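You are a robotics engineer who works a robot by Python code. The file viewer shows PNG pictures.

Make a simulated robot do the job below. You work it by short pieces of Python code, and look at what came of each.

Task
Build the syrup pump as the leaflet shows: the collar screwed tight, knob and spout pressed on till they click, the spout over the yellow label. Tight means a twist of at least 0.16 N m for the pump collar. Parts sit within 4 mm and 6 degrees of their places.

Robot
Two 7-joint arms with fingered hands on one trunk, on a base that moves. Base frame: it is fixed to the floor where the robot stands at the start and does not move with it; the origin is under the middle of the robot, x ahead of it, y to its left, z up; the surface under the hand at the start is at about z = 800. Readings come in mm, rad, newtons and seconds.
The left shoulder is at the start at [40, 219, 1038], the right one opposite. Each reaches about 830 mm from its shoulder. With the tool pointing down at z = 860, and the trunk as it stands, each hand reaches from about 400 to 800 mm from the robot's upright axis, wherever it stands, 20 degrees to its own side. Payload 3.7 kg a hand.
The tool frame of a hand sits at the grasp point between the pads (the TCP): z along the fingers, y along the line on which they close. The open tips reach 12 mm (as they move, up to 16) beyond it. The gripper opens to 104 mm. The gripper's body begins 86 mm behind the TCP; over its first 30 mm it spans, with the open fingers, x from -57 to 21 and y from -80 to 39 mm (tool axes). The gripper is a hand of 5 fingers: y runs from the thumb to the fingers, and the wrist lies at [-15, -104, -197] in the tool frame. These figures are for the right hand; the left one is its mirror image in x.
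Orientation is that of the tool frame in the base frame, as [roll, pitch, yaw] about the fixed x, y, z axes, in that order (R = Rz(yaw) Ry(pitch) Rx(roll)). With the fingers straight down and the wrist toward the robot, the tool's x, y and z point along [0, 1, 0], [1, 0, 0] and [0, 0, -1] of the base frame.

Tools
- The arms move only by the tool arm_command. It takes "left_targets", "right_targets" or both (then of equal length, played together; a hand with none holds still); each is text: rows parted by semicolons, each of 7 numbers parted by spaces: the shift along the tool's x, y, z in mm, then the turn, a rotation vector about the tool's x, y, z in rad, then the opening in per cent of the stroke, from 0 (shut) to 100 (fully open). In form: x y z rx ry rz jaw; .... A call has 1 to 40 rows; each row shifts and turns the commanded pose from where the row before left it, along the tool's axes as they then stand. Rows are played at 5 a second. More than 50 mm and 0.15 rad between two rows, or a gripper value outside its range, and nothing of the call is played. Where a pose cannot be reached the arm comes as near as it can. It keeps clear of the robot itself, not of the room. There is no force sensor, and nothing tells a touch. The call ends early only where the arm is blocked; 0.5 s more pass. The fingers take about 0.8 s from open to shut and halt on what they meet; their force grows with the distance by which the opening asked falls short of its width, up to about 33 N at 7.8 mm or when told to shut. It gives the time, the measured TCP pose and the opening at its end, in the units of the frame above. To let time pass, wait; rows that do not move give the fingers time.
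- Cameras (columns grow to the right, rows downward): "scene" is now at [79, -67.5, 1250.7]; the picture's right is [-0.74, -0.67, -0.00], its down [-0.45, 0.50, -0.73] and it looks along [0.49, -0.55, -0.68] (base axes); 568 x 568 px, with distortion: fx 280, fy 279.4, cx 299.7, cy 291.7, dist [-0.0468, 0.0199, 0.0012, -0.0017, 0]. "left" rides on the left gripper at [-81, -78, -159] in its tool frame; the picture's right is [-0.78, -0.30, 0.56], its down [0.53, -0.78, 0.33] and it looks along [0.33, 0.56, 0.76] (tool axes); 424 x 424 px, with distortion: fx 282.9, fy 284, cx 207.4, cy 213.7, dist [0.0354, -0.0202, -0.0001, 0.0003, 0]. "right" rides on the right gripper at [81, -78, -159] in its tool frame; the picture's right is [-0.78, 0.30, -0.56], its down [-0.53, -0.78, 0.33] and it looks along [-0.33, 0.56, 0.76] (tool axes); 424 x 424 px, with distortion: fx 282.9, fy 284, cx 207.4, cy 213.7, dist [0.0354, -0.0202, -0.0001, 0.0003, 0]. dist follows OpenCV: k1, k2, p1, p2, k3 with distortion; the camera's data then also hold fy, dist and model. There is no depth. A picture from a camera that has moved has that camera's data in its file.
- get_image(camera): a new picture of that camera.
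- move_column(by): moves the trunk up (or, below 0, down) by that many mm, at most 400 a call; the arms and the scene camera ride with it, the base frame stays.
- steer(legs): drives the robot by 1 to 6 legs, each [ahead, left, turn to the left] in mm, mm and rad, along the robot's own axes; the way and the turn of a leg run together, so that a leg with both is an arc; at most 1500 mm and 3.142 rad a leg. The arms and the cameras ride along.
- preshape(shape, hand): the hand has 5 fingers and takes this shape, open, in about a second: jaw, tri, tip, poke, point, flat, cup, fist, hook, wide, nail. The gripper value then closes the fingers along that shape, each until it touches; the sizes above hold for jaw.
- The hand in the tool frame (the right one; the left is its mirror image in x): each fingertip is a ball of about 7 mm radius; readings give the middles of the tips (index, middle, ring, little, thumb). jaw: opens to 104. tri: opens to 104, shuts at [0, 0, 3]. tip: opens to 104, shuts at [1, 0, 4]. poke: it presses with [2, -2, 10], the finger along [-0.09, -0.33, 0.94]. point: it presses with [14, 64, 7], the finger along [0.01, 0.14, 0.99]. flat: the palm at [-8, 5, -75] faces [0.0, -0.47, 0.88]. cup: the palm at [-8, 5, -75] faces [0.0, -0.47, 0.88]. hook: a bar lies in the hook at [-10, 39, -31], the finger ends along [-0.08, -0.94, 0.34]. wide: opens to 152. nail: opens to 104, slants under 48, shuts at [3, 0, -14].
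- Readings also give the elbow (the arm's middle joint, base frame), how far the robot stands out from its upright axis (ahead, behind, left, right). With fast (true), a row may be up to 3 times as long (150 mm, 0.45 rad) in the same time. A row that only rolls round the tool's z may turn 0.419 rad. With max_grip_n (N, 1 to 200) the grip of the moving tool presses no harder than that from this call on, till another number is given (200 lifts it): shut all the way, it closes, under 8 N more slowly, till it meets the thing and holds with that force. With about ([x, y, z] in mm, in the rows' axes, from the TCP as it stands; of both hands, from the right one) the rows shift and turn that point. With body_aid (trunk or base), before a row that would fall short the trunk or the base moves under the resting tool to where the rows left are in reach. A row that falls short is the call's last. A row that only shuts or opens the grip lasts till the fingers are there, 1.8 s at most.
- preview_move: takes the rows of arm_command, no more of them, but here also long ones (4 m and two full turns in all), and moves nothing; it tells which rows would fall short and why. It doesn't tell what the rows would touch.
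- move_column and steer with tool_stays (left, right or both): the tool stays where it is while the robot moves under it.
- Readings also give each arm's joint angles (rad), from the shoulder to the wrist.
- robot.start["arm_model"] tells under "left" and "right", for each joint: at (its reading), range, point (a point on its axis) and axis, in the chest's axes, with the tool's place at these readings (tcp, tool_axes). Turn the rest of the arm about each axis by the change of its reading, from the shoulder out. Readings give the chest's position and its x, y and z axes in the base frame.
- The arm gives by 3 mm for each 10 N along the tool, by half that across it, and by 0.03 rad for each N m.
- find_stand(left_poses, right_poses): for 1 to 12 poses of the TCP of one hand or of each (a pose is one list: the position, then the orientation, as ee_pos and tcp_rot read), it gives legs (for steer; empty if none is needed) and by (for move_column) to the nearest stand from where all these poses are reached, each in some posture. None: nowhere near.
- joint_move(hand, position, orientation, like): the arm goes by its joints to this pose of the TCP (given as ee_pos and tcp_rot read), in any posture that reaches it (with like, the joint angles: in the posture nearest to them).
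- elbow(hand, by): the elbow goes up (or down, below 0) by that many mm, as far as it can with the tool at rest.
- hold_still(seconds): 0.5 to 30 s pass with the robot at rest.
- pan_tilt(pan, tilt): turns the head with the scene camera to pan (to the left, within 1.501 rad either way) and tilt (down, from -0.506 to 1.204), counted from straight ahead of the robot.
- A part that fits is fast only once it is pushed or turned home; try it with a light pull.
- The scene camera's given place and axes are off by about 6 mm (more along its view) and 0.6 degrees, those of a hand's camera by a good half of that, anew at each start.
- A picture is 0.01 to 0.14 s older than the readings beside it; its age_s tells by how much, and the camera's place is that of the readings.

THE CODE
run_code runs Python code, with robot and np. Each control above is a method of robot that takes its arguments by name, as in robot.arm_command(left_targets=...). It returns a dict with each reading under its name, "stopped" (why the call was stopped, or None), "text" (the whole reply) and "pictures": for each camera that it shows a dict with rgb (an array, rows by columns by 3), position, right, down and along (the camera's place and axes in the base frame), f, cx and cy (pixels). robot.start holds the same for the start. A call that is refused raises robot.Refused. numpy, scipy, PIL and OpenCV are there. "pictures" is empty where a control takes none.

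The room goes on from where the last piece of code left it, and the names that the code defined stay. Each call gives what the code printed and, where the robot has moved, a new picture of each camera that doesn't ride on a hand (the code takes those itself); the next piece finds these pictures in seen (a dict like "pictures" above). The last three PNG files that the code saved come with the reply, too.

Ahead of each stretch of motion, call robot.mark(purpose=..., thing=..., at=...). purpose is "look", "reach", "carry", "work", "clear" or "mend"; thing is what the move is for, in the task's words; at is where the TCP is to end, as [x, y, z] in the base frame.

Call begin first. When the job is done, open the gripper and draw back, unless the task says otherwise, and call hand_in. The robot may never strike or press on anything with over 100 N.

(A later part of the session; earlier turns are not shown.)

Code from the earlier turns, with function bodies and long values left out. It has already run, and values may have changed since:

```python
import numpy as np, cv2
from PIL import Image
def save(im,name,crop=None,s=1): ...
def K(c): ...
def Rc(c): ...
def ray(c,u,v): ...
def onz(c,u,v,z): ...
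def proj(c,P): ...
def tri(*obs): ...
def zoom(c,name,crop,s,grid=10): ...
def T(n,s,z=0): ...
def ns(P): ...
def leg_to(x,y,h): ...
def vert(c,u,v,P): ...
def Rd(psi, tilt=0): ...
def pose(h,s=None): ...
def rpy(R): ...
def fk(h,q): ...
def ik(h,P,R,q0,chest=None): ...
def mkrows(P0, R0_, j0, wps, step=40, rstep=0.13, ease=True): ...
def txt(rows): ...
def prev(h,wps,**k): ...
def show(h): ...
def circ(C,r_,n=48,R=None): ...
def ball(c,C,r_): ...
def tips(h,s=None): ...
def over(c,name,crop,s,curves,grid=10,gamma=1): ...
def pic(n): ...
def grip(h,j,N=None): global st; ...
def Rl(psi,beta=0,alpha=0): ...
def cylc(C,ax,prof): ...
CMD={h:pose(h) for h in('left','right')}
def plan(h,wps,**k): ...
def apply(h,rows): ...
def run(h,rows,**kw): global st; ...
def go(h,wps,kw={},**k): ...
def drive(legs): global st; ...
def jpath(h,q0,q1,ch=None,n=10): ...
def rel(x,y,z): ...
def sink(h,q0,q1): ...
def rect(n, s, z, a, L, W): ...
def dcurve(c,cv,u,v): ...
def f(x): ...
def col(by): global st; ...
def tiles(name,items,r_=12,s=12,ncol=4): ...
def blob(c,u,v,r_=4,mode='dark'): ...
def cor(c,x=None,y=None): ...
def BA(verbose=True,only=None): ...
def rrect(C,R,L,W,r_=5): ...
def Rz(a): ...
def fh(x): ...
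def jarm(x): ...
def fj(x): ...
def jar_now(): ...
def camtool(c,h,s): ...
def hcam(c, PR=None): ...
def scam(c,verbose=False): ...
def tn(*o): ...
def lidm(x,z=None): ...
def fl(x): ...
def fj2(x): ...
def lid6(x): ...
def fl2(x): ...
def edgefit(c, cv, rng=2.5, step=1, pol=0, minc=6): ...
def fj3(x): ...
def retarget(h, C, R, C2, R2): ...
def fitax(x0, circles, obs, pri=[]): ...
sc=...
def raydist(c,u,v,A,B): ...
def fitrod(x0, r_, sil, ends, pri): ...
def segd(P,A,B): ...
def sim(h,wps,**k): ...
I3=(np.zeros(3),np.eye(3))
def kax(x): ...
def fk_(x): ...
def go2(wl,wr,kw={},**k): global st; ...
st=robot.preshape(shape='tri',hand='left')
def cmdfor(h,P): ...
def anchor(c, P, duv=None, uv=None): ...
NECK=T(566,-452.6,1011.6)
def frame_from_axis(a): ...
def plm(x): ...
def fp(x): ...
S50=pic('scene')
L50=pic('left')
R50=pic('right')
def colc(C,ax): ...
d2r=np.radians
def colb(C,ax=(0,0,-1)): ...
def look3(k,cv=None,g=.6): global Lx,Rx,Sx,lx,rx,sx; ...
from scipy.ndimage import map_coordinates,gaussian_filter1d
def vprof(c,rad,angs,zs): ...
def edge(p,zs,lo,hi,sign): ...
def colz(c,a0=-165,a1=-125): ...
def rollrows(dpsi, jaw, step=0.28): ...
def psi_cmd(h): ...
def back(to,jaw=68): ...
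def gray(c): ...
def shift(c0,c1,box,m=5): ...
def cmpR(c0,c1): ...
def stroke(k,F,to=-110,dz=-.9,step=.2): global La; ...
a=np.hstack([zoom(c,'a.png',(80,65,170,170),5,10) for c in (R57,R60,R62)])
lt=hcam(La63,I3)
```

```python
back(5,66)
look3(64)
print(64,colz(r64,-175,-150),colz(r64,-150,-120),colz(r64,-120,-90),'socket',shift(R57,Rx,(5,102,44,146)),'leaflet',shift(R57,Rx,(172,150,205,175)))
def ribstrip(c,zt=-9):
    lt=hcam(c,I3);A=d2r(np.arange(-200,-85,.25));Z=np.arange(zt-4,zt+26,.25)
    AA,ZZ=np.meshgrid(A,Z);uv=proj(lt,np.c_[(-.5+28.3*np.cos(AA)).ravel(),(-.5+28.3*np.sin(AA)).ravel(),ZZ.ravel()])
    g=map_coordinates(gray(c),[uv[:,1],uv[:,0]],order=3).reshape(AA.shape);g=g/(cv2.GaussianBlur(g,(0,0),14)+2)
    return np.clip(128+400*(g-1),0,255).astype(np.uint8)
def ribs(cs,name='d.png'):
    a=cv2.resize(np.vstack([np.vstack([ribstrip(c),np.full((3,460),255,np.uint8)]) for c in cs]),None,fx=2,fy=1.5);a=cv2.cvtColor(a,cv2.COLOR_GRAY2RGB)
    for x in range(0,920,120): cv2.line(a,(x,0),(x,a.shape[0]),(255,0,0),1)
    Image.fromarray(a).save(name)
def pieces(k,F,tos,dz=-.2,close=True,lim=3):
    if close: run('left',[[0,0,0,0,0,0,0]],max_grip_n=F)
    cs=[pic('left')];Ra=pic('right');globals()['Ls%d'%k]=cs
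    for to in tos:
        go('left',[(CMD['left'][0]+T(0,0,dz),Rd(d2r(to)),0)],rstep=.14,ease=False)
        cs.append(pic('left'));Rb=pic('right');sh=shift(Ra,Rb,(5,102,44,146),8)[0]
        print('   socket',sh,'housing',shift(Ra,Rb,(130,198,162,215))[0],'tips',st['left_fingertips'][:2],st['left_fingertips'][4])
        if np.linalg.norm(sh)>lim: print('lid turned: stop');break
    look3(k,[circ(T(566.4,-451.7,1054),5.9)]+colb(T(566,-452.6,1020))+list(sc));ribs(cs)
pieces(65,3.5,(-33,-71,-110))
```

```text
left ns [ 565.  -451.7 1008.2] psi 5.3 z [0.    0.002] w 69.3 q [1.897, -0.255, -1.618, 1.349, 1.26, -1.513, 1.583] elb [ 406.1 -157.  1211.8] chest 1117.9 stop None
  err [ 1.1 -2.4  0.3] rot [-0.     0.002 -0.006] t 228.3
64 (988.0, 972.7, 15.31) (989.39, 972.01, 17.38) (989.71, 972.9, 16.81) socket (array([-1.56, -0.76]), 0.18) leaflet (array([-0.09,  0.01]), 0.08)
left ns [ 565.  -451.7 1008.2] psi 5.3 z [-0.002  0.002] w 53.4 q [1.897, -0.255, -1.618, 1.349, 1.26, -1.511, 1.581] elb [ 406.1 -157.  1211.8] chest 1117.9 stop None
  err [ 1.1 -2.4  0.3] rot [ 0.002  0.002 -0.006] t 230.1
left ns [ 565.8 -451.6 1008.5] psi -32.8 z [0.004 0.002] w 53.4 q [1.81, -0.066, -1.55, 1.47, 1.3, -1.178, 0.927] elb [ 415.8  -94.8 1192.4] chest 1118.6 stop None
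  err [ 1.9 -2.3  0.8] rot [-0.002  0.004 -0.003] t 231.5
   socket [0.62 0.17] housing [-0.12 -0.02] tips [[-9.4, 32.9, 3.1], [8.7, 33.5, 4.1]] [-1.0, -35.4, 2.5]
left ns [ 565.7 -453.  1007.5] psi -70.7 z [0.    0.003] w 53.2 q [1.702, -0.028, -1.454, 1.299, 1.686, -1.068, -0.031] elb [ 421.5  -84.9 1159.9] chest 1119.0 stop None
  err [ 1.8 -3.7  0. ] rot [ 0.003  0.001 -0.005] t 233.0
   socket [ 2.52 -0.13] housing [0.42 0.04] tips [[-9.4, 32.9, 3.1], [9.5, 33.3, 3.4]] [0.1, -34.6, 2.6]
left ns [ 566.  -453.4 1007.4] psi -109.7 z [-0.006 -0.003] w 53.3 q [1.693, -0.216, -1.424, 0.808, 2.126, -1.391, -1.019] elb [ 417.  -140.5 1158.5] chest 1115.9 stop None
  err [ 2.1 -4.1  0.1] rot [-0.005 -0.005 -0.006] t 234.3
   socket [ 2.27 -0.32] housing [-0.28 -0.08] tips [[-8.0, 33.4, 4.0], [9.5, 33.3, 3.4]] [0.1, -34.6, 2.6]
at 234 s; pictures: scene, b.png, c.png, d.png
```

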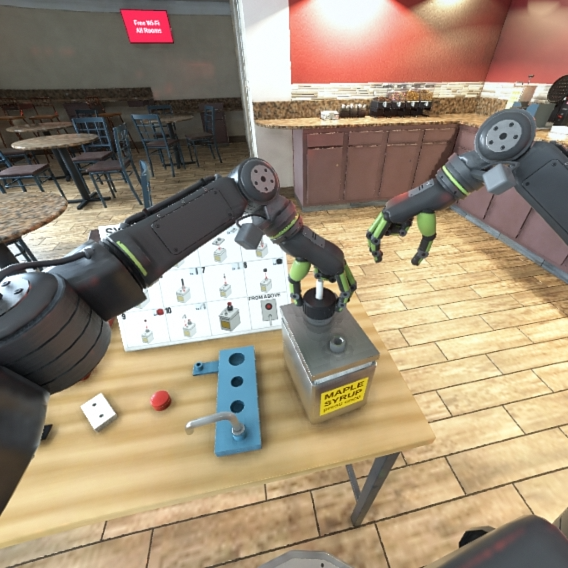

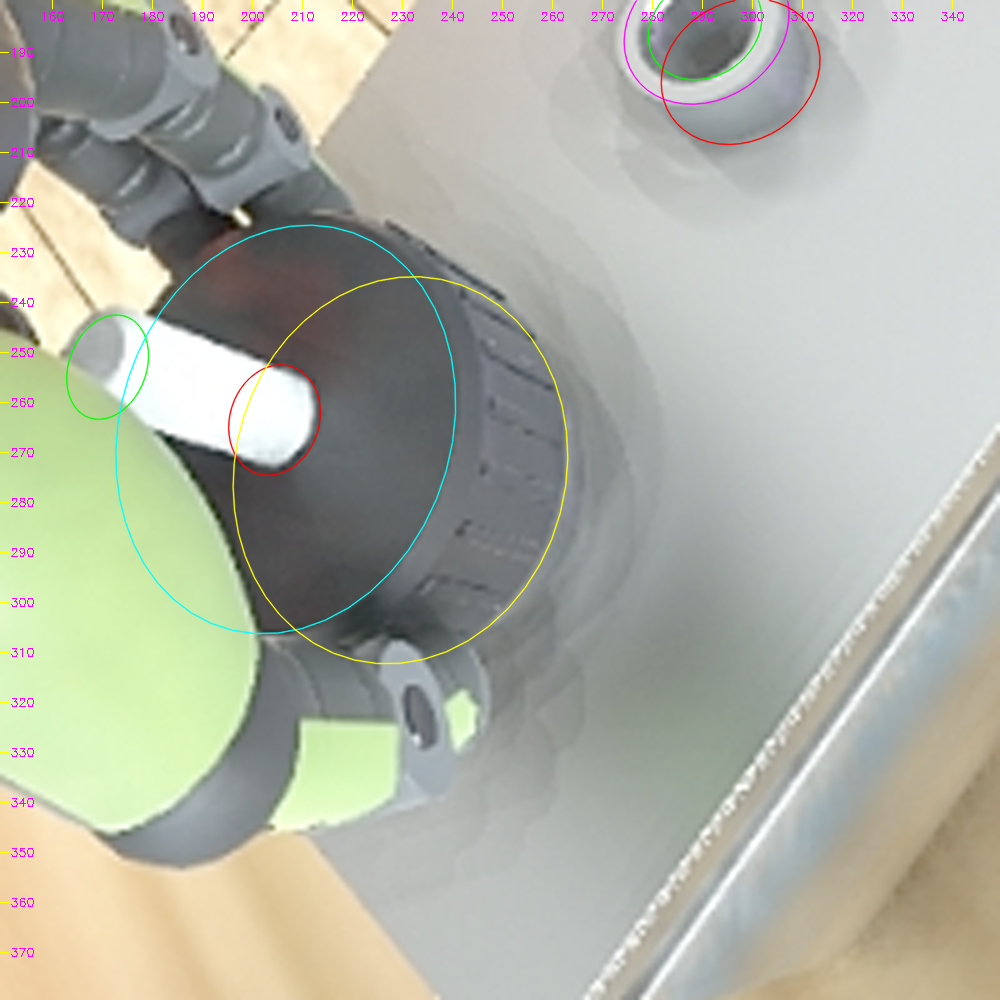

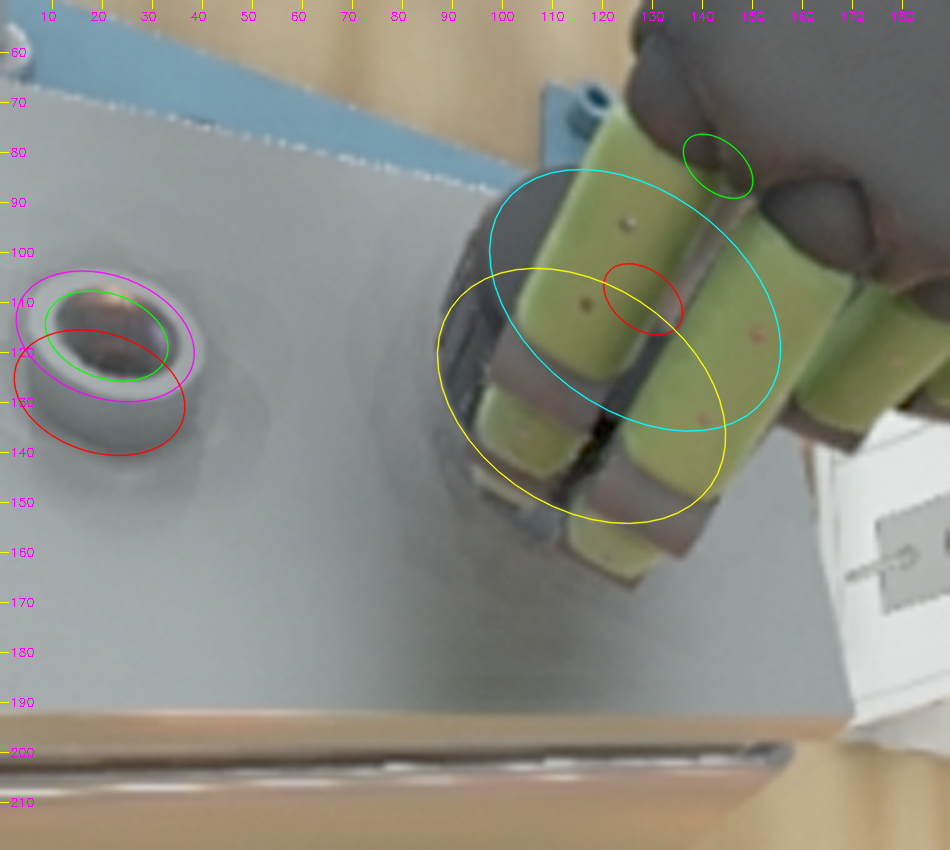

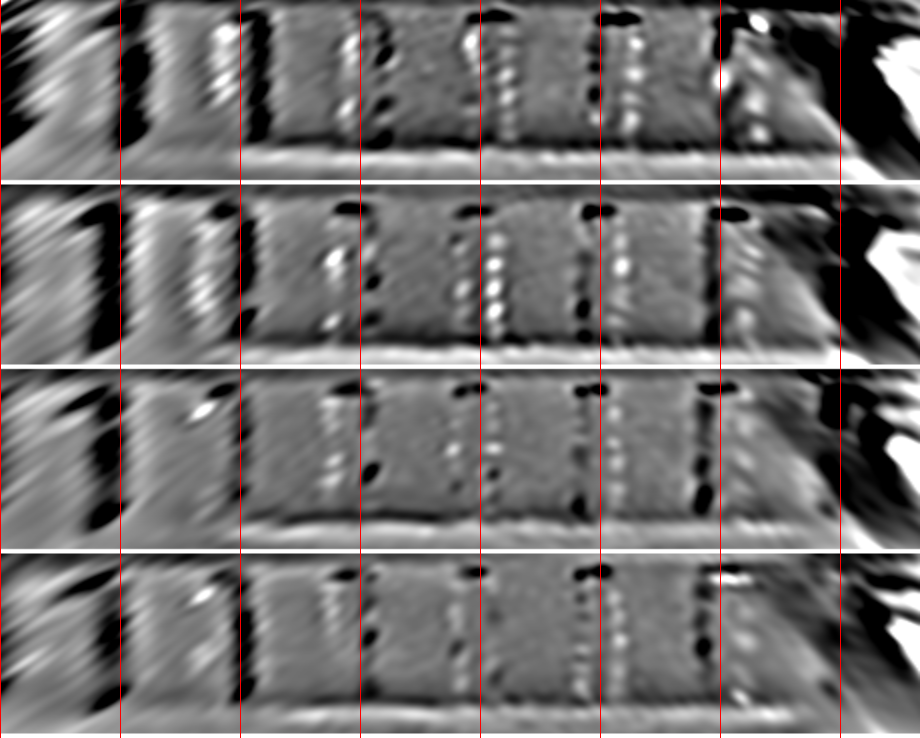

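```python
back(5,66)
look3(66)
print(66,colz(r66,-175,-150),colz(r66,-150,-120),colz(r66,-120,-90),'socket',shift(R57,Rx,(5,102,44,146)),'leaflet',shift(R57,Rx,(172,150,205,175)))
pieces(67,3.5,(-47.5,-110),dz=-.35,lim=4)
```

```text
left ns [ 565.9 -451.8 1007.5] psi 5.4 z [-0.003  0.004] w 68.9 q [1.885, -0.253, -1.604, 1.346, 1.248, -1.525, 1.574] elb [ 402.4 -156.3 1214.1] chest 1118.6 stop None
  err [ 2.  -2.5  0.2] rot [ 0.003  0.004 -0.007] t 237.5
66 (990.61, 974.14, 16.47) (990.69, 974.01, 16.68) (990.29, 973.94, 16.35) socket (array([ 0.64, -1.41]), 0.11) leaflet (array([-0.  , -0.28]), 0.11)
left ns [ 566.  -452.  1007.4] psi 5.2 z [-0.005  0.006] w 53.7 q [1.885, -0.255, -1.604, 1.344, 1.248, -1.524, 1.569] elb [ 402.5 -156.2 1211. ] chest 1118.6 stop None
  err [ 2.1 -2.7  0.1] rot [ 0.005  0.006 -0.004] t 239.0
left ns [ 566.5 -452.6 1007.6] psi -47.1 z [-0.003  0.002] w 53.5 q [1.747, -0.031, -1.489, 1.433, 1.395, -1.115, 0.586] elb [ 420.   -82.3 1173.7] chest 1117.8 stop None
  err [ 2.6 -3.3  0.7] rot [ 0.004 -0.001 -0.007] t 240.9
   socket [0.33 0.35] housing [0.09 0.4 ] tips [[-9.2, 34.2, 3.7], [8.7, 33.3, 4.1]] [0.2, -35.4, 3.1]
left ns [ 566.7 -452.9 1007.4] psi -109.8 z [-0.001 -0.   ] w 53.5 q [1.674, -0.213, -1.408, 0.826, 2.094, -1.388, -1.012] elb [ 420.6 -141.5 1158.5] chest 1121.0 stop None
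  err [ 2.8 -3.6  0.8] rot [-0.001 -0.001 -0.003] t 242.9
   socket [ 0.24 -0.75] housing [ 0.07 -0.38] tips [[-9.2, 34.2, 3.7], [8.7, 33.3, 4.1]] [-1.1, -34.7, 3.2]
at 243 s; pictures: scene, b.png, c.png, d.png
```

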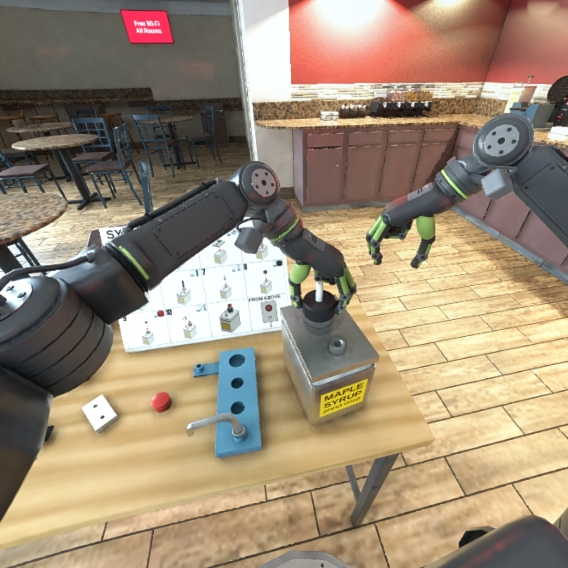

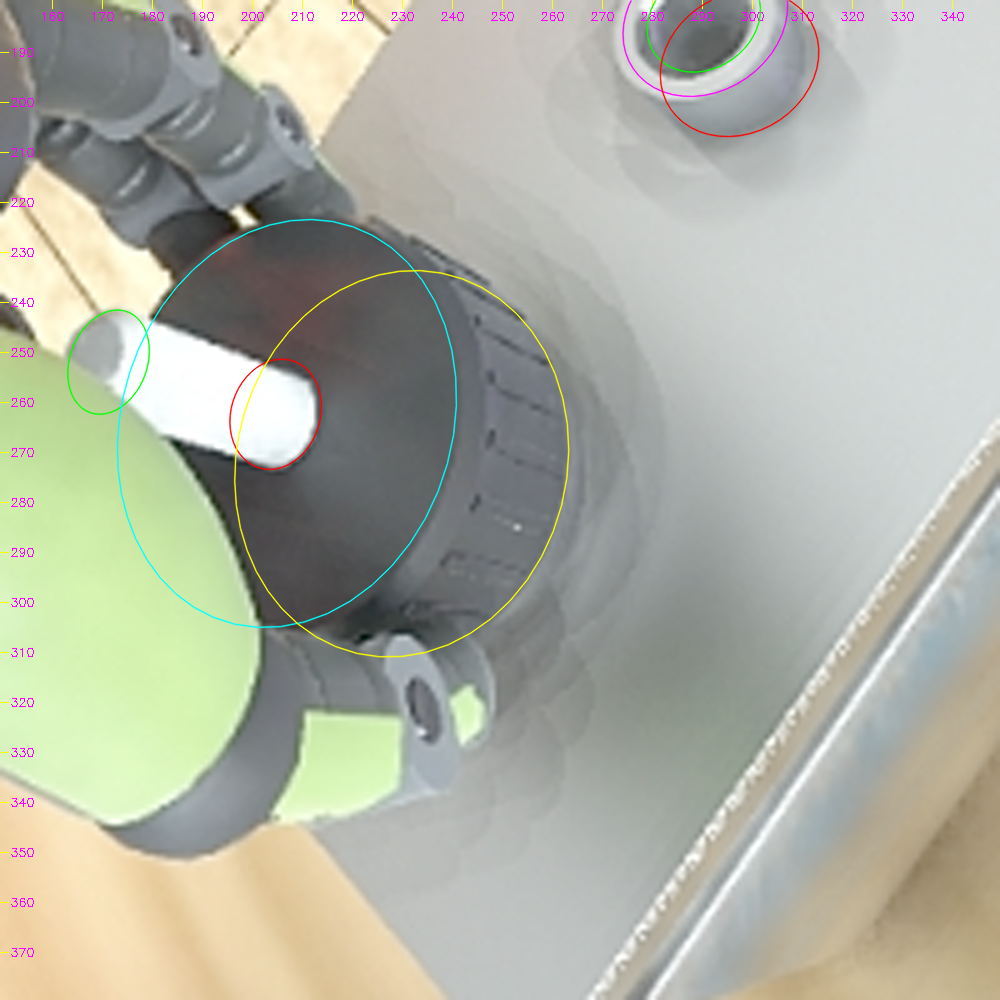

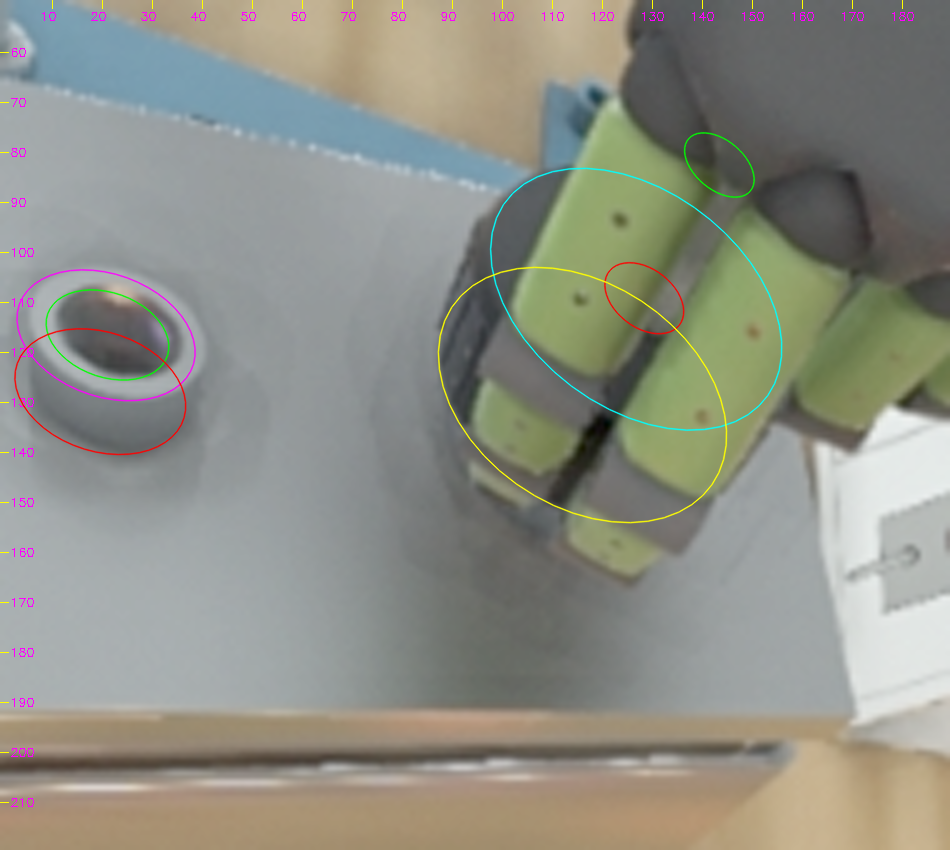

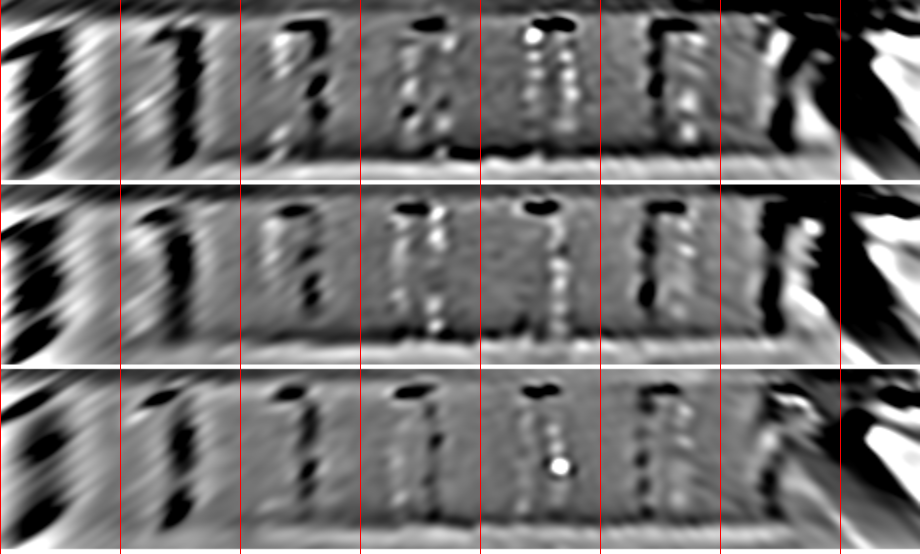

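```python
def ribph(c):
    s=ribstrip(c).astype(float)-128;A=np.arange(-200,-85,.25);m=(A>=-172)&(A<-112)
    e=np.abs(s[5:90]).mean(0)[m];z=(e*np.exp(-2j*np.pi*A[m]/15)).sum();return round(float(-np.angle(z)/2/np.pi*15),1),round(float(abs(z)/e.sum()),2)
for cs in (Ls65,Ls67,[La61,L61],[La63,L63],[L54,L55,L56]): print([ribph(c) for c in cs])
```

```text
[(-3.7, 0.28), (-5.1, 0.3), (-6.1, 0.27), (-5.3, 0.3)]
[(3.4, 0.23), (2.5, 0.24), (2.8, 0.25)]
[(-6.8, 0.26), (6.9, 0.28)]
[(2.8, 0.23), (-0.8, 0.23)]
[(5.4, 0.18), (4.2, 0.22), (3.4, 0.19)]
at 243 s; pictures: none, as the robot has not moved
```

```python
TOT=685
def cyc(k,F=3.5):
    global TOT
    back(5,66);look3(k)
    print(k,colz(rx,-150,-120),colz(rx,-120,-90))
    run('left',[[0,0,0,0,0,0,0]],max_grip_n=F)
    cs=[pic('left')];Ra=pic('right');globals()['Ls%d'%k]=cs;p0=ribph(cs[0])[0];ok=True
    for to in (-47.5,-110):
        a0=np.degrees(psi_cmd('left'))
        go('left',[(CMD['left'][0]+T(0,0,-.3),Rd(d2r(to)),0)],rstep=.14,ease=False);TOT+=a0-to
        cs.append(pic('left'));Rb=pic('right');sh=shift(Ra,Rb,(5,102,44,146),8)[0];p1=ribph(cs[-1])[0];sl=(p0-p1+3)%15-3;p0=p1
        print('   total',round(TOT),'slip',round(sl,1),'socket',sh)
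        if np.linalg.norm(sh)>4 or sl>3.5 or sl<-1.5: ok=False;break
    look3(k+1,[circ(T(566.4,-451.7,1054),5.9)]+list(sc));ribs(cs);return ok
for k in (68,70):
    if not cyc(k): break
```

```text
left ns [ 566.4 -452.2 1006.4] psi 5.3 z [-0.002 -0.   ] w 71.1 q [1.874, -0.253, -1.6, 1.347, 1.236, -1.525, 1.574] elb [ 408.1 -156.8 1212.1] chest 1119.6 stop None
  err [ 2.5 -2.9 -0.2] rot [ 0.002 -0.    -0.006] t 246.1
68 (989.99, 974.01, 15.97) (989.61, 973.95, 15.67)
left ns [ 566.8 -452.1 1006.2] psi 5.1 z [-0.003  0.003] w 55.7 q [1.874, -0.253, -1.602, 1.344, 1.236, -1.524, 1.571] elb [ 408.1 -156.8 1212.1] chest 1119.6 stop None
  err [ 2.9 -2.8 -0.4] rot [ 0.003  0.003 -0.001] t 247.4
left ns [ 566.  -452.1 1007.4] psi -47.4 z [0.003 0.004] w 54.3 q [1.735, -0.031, -1.489, 1.438, 1.379, -1.114, 0.585] elb [ 420.4  -83.7 1174.9] chest 1119.3 stop None
  err [ 2.1 -2.8  1.1] rot [ 0.001  0.005 -0.002] t 249.3
   total 738 slip 1.3 socket [-0.91 -0.41]
left ns [ 566.3 -452.  1007.3] psi -110.1 z [-0.006  0.002] w 54.2 q [1.681, -0.216, -1.414, 0.813, 2.107, -1.393, -1.019] elb [ 419.6 -142.1 1157.6] chest 1118.4 stop None
  err [ 2.4 -2.7  1.3] rot [-0.001 -0.006  0.001] t 251.2
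   total 800 slip 0.0 socket [ 0.65 -0.77]
left ns [ 567.4 -451.2 1007.3] psi 5.2 z [-0.001  0.005] w 72.1 q [1.883, -0.251, -1.607, 1.349, 1.243, -1.518, 1.574] elb [ 405.8 -155.8 1215.1] chest 1119.4 stop None
  err [ 3.5 -1.9  1.3] rot [ 0.001  0.005 -0.003] t 254.5
70 (990.79, 974.4, 16.4) (990.48, 974.42, 16.06)
left ns [ 566.2 -452.5 1006.2] psi 5.1 z [-0.003  0.004] w 54.3 q [1.881, -0.251, -1.607, 1.351, 1.243, -1.518, 1.574] elb [ 403.1 -154.9 1212.8] chest 1119.4 stop None
  err [ 2.3 -3.2  0.2] rot [ 0.003  0.004 -0.002] t 256.2
left ns [ 566.  -452.7 1006.1] psi -47.3 z [-0.004  0.007] w 54.3 q [1.749, -0.033, -1.497, 1.431, 1.398, -1.11, 0.585] elb [ 418.9  -84.5 1176.2] chest 1118.4 stop None
  err [ 2.1 -3.4  0.4] rot [ 0.008  0.002 -0.004] t 258.0
   total 852 slip 0.0 socket [0.66 0.18]
left ns [ 566.6 -452.1 1006.1] psi -109.8 z [0.002 0.003] w 54.6 q [1.682, -0.213, -1.419, 0.822, 2.107, -1.386, -1.016] elb [ 419.  -138.2 1156.7] chest 1118.8 stop None
  err [ 2.7 -2.8  0.7] rot [ 0.004  0.001 -0.004] t 260.0
   total 915 slip 1.2 socket [ 1.95 -0.36]
at 260 s; pictures: scene, b.png, c.png, d.png
```

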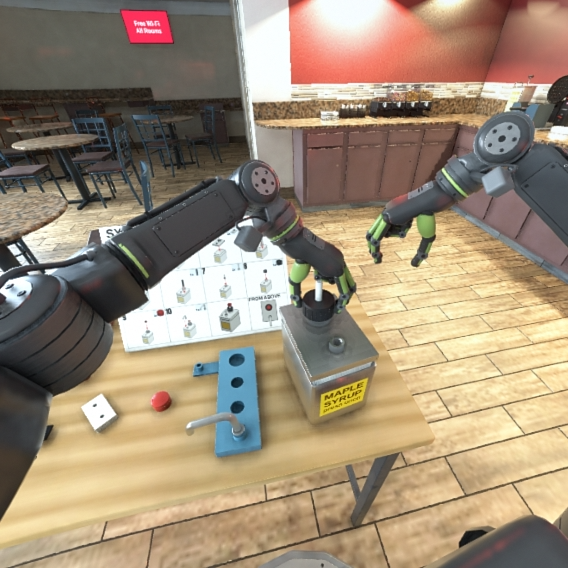

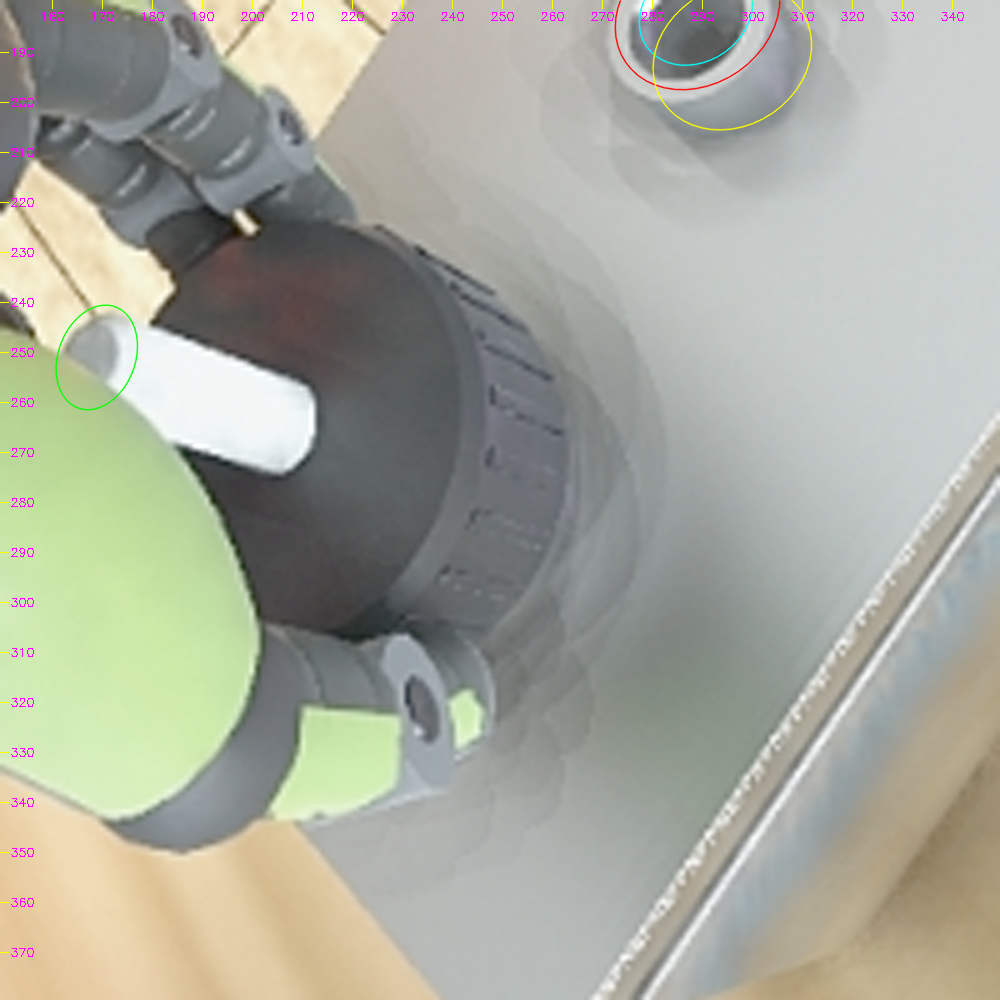

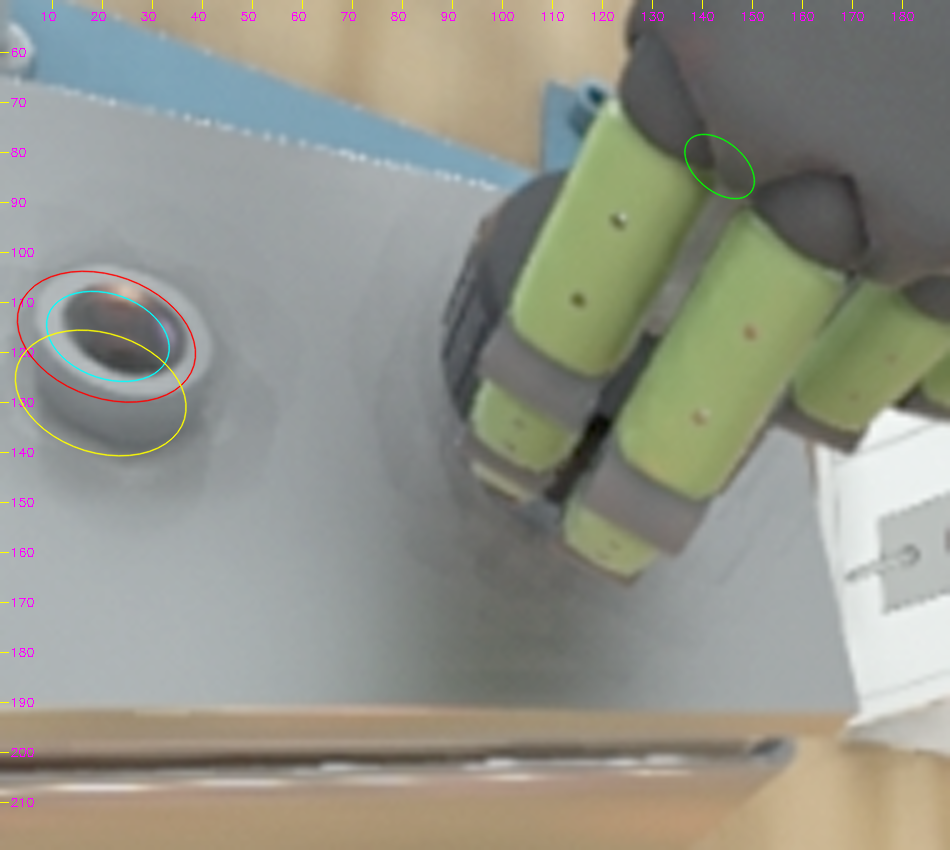

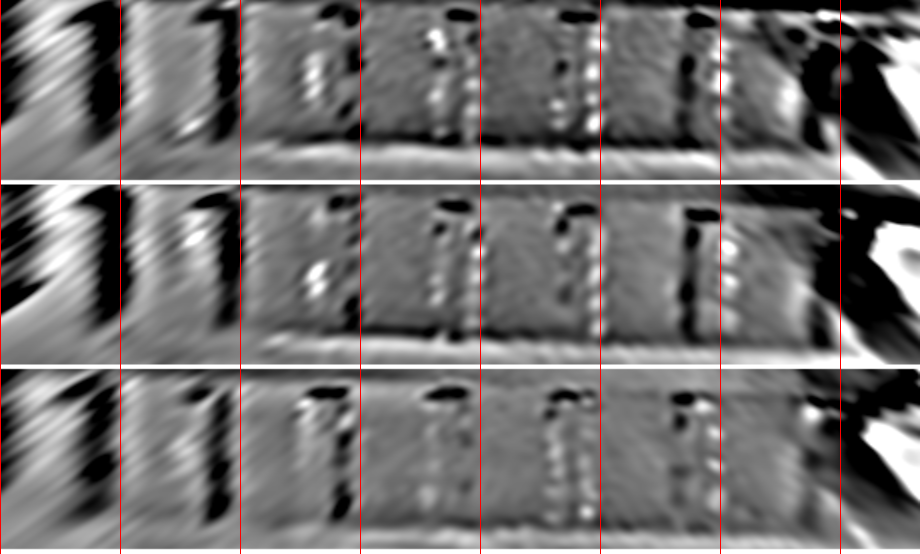

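```python
ks=(57,60,62,64,66,68,70)
G=globals()
a=np.hstack([zoom(G['R%d'%k],'d.png',(108,72,158,162),4,10) for k in ks]);Image.fromarray((255*(a/255.)**.6).astype(np.uint8)).save('a.png')
a=np.vstack([zoom(G['L%d'%k],'d.png',(160,238,285,278),5,10) for k in ks]);Image.fromarray((255*(a/255.)**.6).astype(np.uint8)).save('b.png')
for k in ks:
    c=G['R%d'%k];d=G['L%d'%k]
    t=shift(R57,c,(136,76,151,89))[0];b=shift(R57,c,(120,104,140,118))[0];bs=shift(R57,c,(96,152,134,164))[0];so=shift(R57,c,(5,102,44,146))[0]
    tl=shift(L57,d,(168,242,186,260),9)[0];bl=shift(L57,d,(200,251,220,276),9)[0]
    print(k,'R top',t,'foot',b,'len',((b-t)@[-.5,.866]).round(2),'base',bs,'sock',so,'| L',tl,bl,((bl-tl)@[.95,.3]).round(2))
Image.open('a.png').save('a.png');Image.open('b.png').save('b.png')
```

```text
57 R top [0. 0.] foot [ 0. -0.] len 0.0 base [-0. -0.] sock [0. 0.] | L [-0.  0.] [-0.  0.] 0.0
60 R top [-0.51 -0.34] foot [-0.71 -0.16] len 0.26 base [-0.35 -0.49] sock [-0.35 -0.68] | L [-4.81  0.58] [-3.56  1.12] 1.35
62 R top [-0.6  -0.41] foot [-1.08  0.12] len 0.7 base [-0.71 -0.26] sock [-0.58 -0.76] | L [-5.35  0.2 ] [-3.27  1.01] 2.22
64 R top [-1.56  0.37] foot [-1.9   0.37] len 0.17 base [-1.29 -0.06] sock [-1.56 -0.76] | L [-8.2   0.38] [-4.84  1.46] 3.52
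66 R top [ 0.17 -0.42] foot [-0.63  0.53] len 1.22 base [ 0.26 -0.2 ] sock [ 0.64 -1.41] | L [-7.4  -0.14] [-3.76  0.8 ] 3.74
68 R top [-0.05 -0.02] foot [-1.04  0.73] len 1.14 base [0.16 0.02] sock [ 0.48 -1.5 ] | L [-8.03  0.66] [-3.56  1.81] 4.59
70 R top [ 0.75 -0.01] foot [-1.06  0.77] len 1.58 base [ 0.52 -0.26] sock [ 1.11 -1.46] | L [11.08 -9.02] [-4.5   2.08] -11.47
at 260 s; pictures: d.png, a.png, b.png
```

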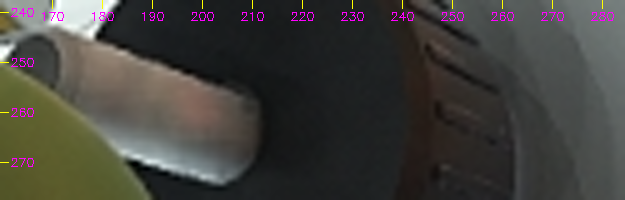

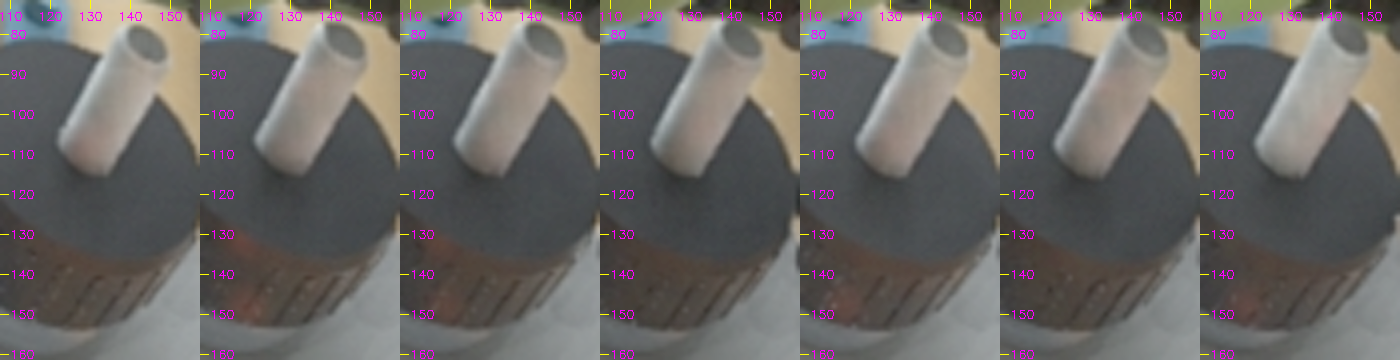

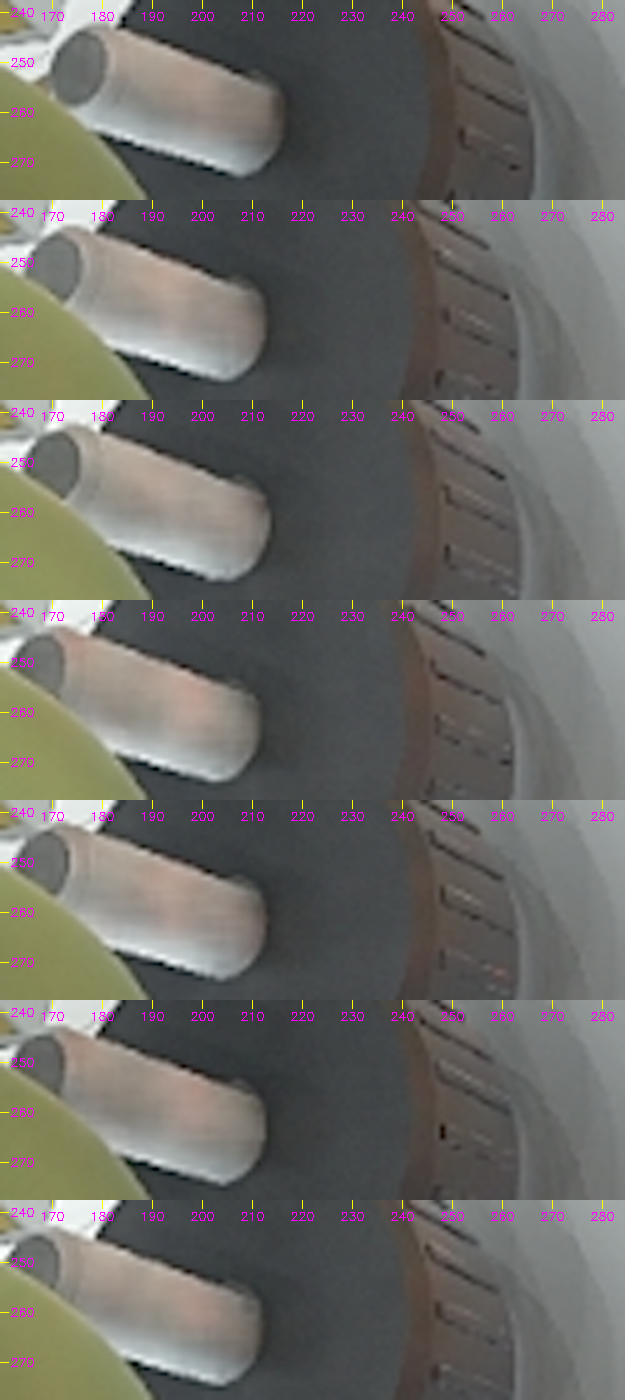

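```python
a=zoom(L50,'a.png',(95,8,160,78),14,10)
a=zoom(R50,'b.png',(160,90,210,135),18,10)
over(anchor(hcam(R50),NECK,duv=(-1.2,0)),'c.png',(80,70,160,170),10,[],10,.8)
print([k for k in G if k[0] in 'LR' and k[1:].isdigit()])
```

```text
['R0', 'L0', 'R2', 'L2', 'L3', 'L4', 'L5', 'L6', 'L7', 'L8', 'L9', 'L10', 'L11', 'L12', 'L13', 'R6', 'L14', 'R7', 'R8', 'R9', 'R10', 'L15', 'R11', 'L16', 'R12', 'R13', 'R14', 'R15', 'R16', 'R17', 'R18', 'R19', 'R20', 'R21', 'R22', 'R23', 'R24', 'R25', 'R26', 'R27', 'R28', 'R29', 'L17', 'L18', 'R30', 'L19', 'L20', 'L21', 'L22', 'L23', 'L24', 'L25', 'R31', 'L26', 'R32', 'L27', 'L28', 'R33', 'L29', 'L30', 'L31', 'R34', 'L32', 'R35', 'R36', 'L33', 'R37', 'L34', 'R38', 'L35', 'L36', 'L37', 'R39', 'L38', 'R40', 'R41', 'L39', 'R42', 'L40', 'L41', 'L42', 'L50', 'R50', 'L51', 'R51', 'L52', 'R52', 'L53', 'R53', 'L54', 'R54', 'L55', 'R55', 'L56', 'R56', 'L57', 'R57', 'L58', 'R58', 'L59', 'R59', 'L60', 'R60', 'L61', 'R61', 'L62', 'R62', 'L63', 'R63', 'L64', 'R64', 'L65', 'R65', 'L66', 'R66', 'L67', 'R67', 'L68', 'R68', 'L69', 'R69', 'L70', 'R70', 'L71', 'R71']
at 260 s; pictures: a.png, b.png, c.png
```

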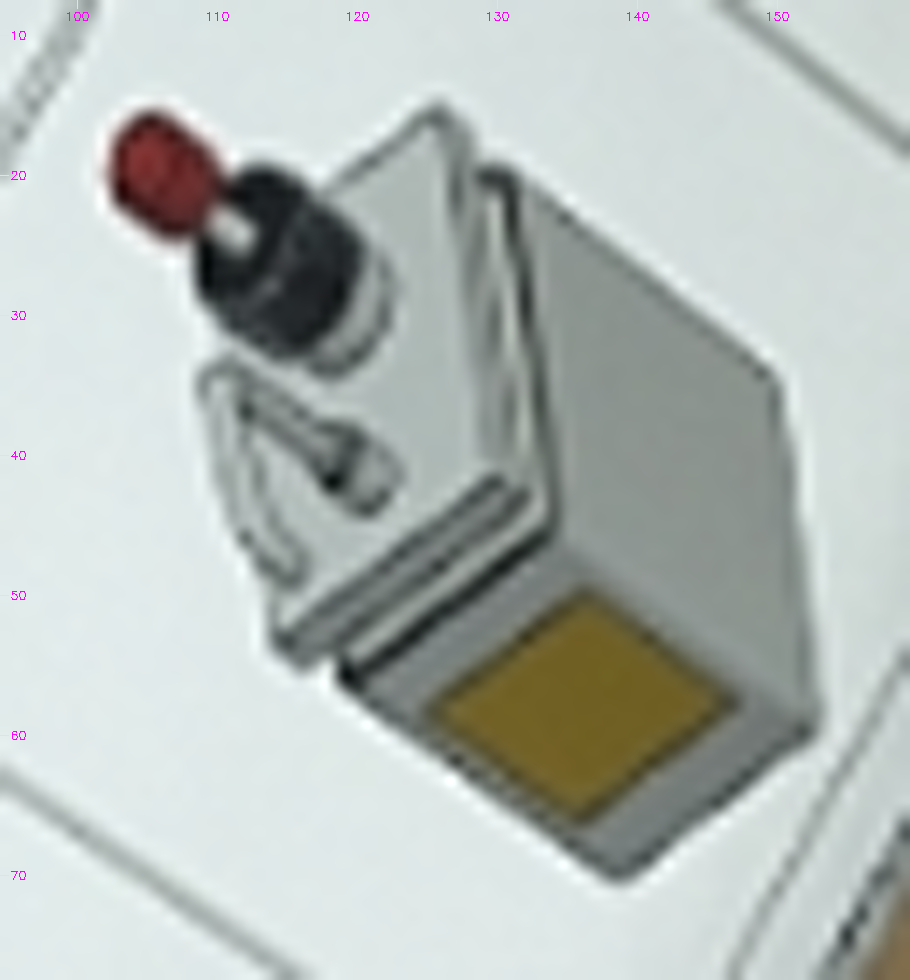

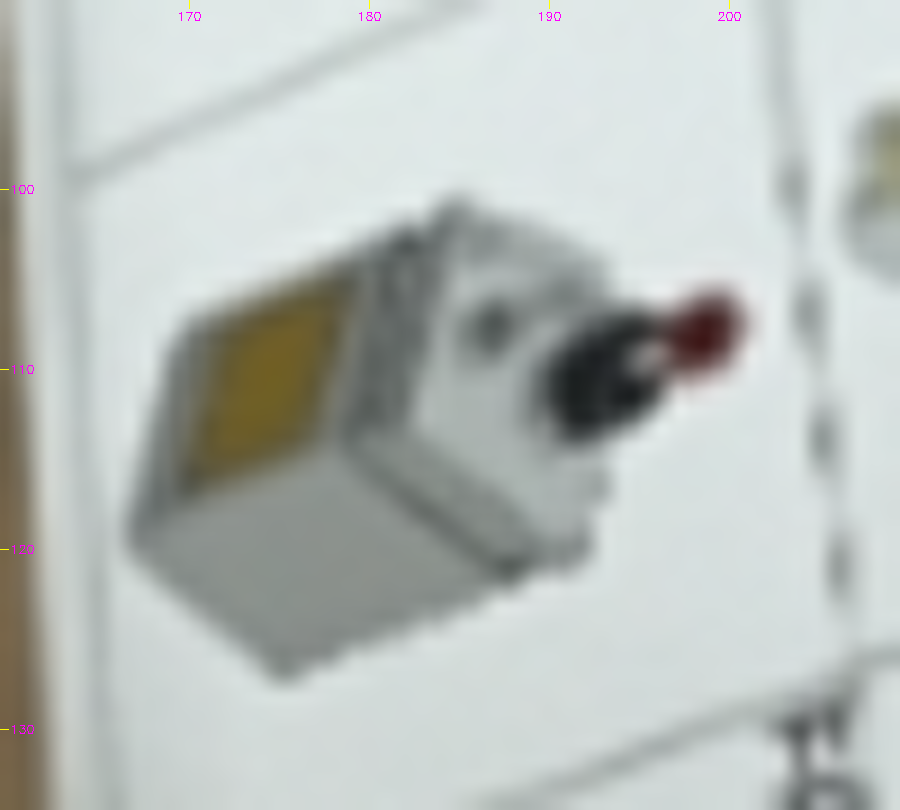

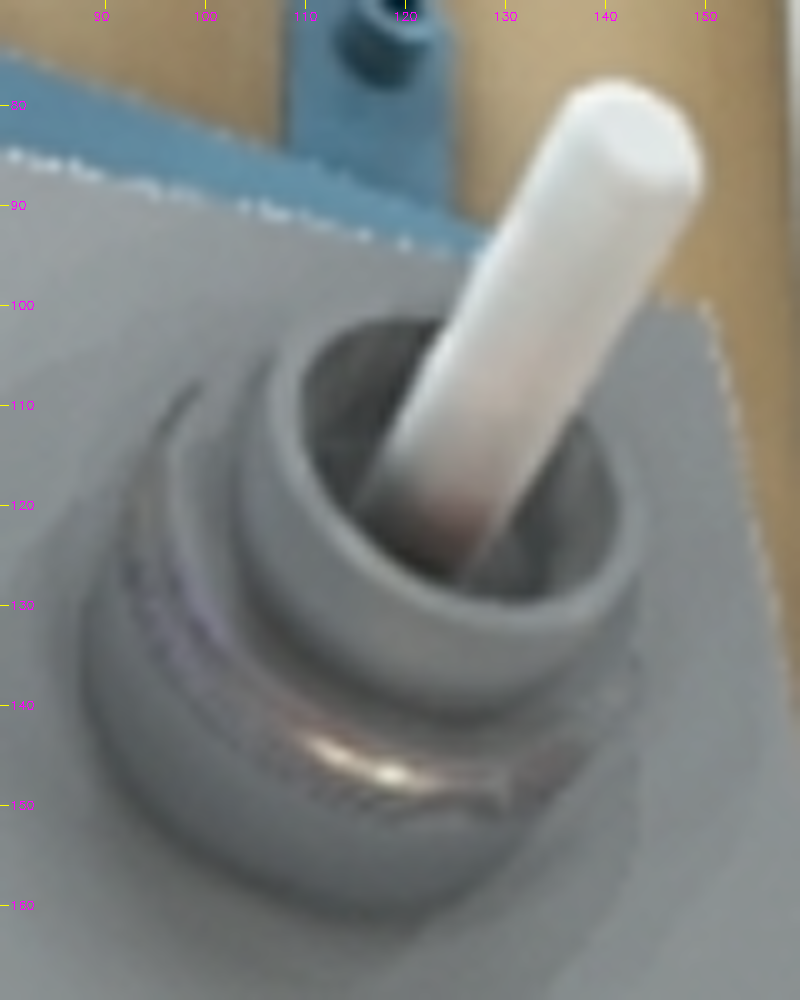

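```python
for k in (72,74):
    ok=cyc(k)
    c=G['R%d'%k];t=shift(R57,c,(136,76,151,89))[0];b=shift(R57,c,(120,104,140,118))[0];print(k,'stem len',((b-t)@[-.5,.866]).round(2))
    if not ok: break
```

```text
left ns [ 565.2 -451.2 1007.2] psi 5.1 z [0.    0.004] w 72.1 q [1.89, -0.251, -1.607, 1.349, 1.25, -1.518, 1.573] elb [ 404.7 -155.1 1214.6] chest 1117.7 stop None
  err [ 1.3 -1.9  1.8] rot [-0.001  0.004 -0.001] t 263.3
72 (990.59, 974.44, 16.15) (989.89, 964.22, 25.67)
left ns [ 565.4 -451.7 1006.8] psi 4.9 z [-0.001  0.002] w 53.4 q [1.888, -0.253, -1.607, 1.349, 1.248, -1.517, 1.573] elb [ 401.4 -156.5 1213.3] chest 1117.7 stop None
  err [ 1.5 -2.4  1.4] rot [0.001 0.002 0.001] t 265.4
left ns [ 564.7 -452.1 1007.2] psi -47.5 z [0.    0.004] w 53.5 q [1.738, -0.031, -1.491, 1.435, 1.389, -1.114, 0.578] elb [ 417.8  -85.  1174.2] chest 1119.7 stop None
  err [ 0.8 -2.8  2.1] rot [0.003 0.003 0.001] t 267.2
   total 967 slip 0.8 socket [0.81 0.17]
left ns [ 565.3 -452.4 1007. ] psi -109.8 z [-0.006  0.004] w 53.5 q [1.686, -0.22, -1.421, 0.805, 2.117, -1.395, -1.023] elb [ 418.5 -143.7 1157.3] chest 1118.2 stop None
  err [ 1.4 -3.1  2.2] rot [ 0.002 -0.007 -0.003] t 269.1
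   total 1030 slip -0.7 socket [1.2  0.15]
72 stem len 1.48
left ns [ 566.6 -451.2 1006.4] psi 5.3 z [-0.003  0.003] w 70.7 q [1.894, -0.251, -1.613, 1.347, 1.255, -1.515, 1.574] elb [ 407.2 -153.4 1214.4] chest 1117.8 stop None
  err [ 2.7 -1.9  1.6] rot [ 0.003  0.003 -0.005] t 272.4
74 (989.72, 974.39, 15.33) (988.4, 974.33, 14.07)
left ns [ 566.5 -451.8 1006.1] psi 5.2 z [-0.004  0.003] w 53.6 q [1.894, -0.253, -1.613, 1.346, 1.255, -1.515, 1.574] elb [ 402.4 -157.3 1213.1] chest 1117.8 stop None
  err [ 2.6 -2.5  1.3] rot [ 0.004  0.003 -0.003] t 274.1
left ns [ 565.5 -453.  1006.7] psi -47.3 z [0.003 0.005] w 53.5 q [1.738, -0.031, -1.496, 1.438, 1.382, -1.108, 0.588] elb [ 419.8  -83.  1174.6] chest 1121.5 stop None
  err [ 1.6 -3.7  2.2] rot [ 0.002  0.005 -0.003] t 275.9
   total 1082 slip 6.9 socket [-0.59 -0.24]
74 stem len 2.25
at 276 s; pictures: scene, b.png, c.png, d.png
```

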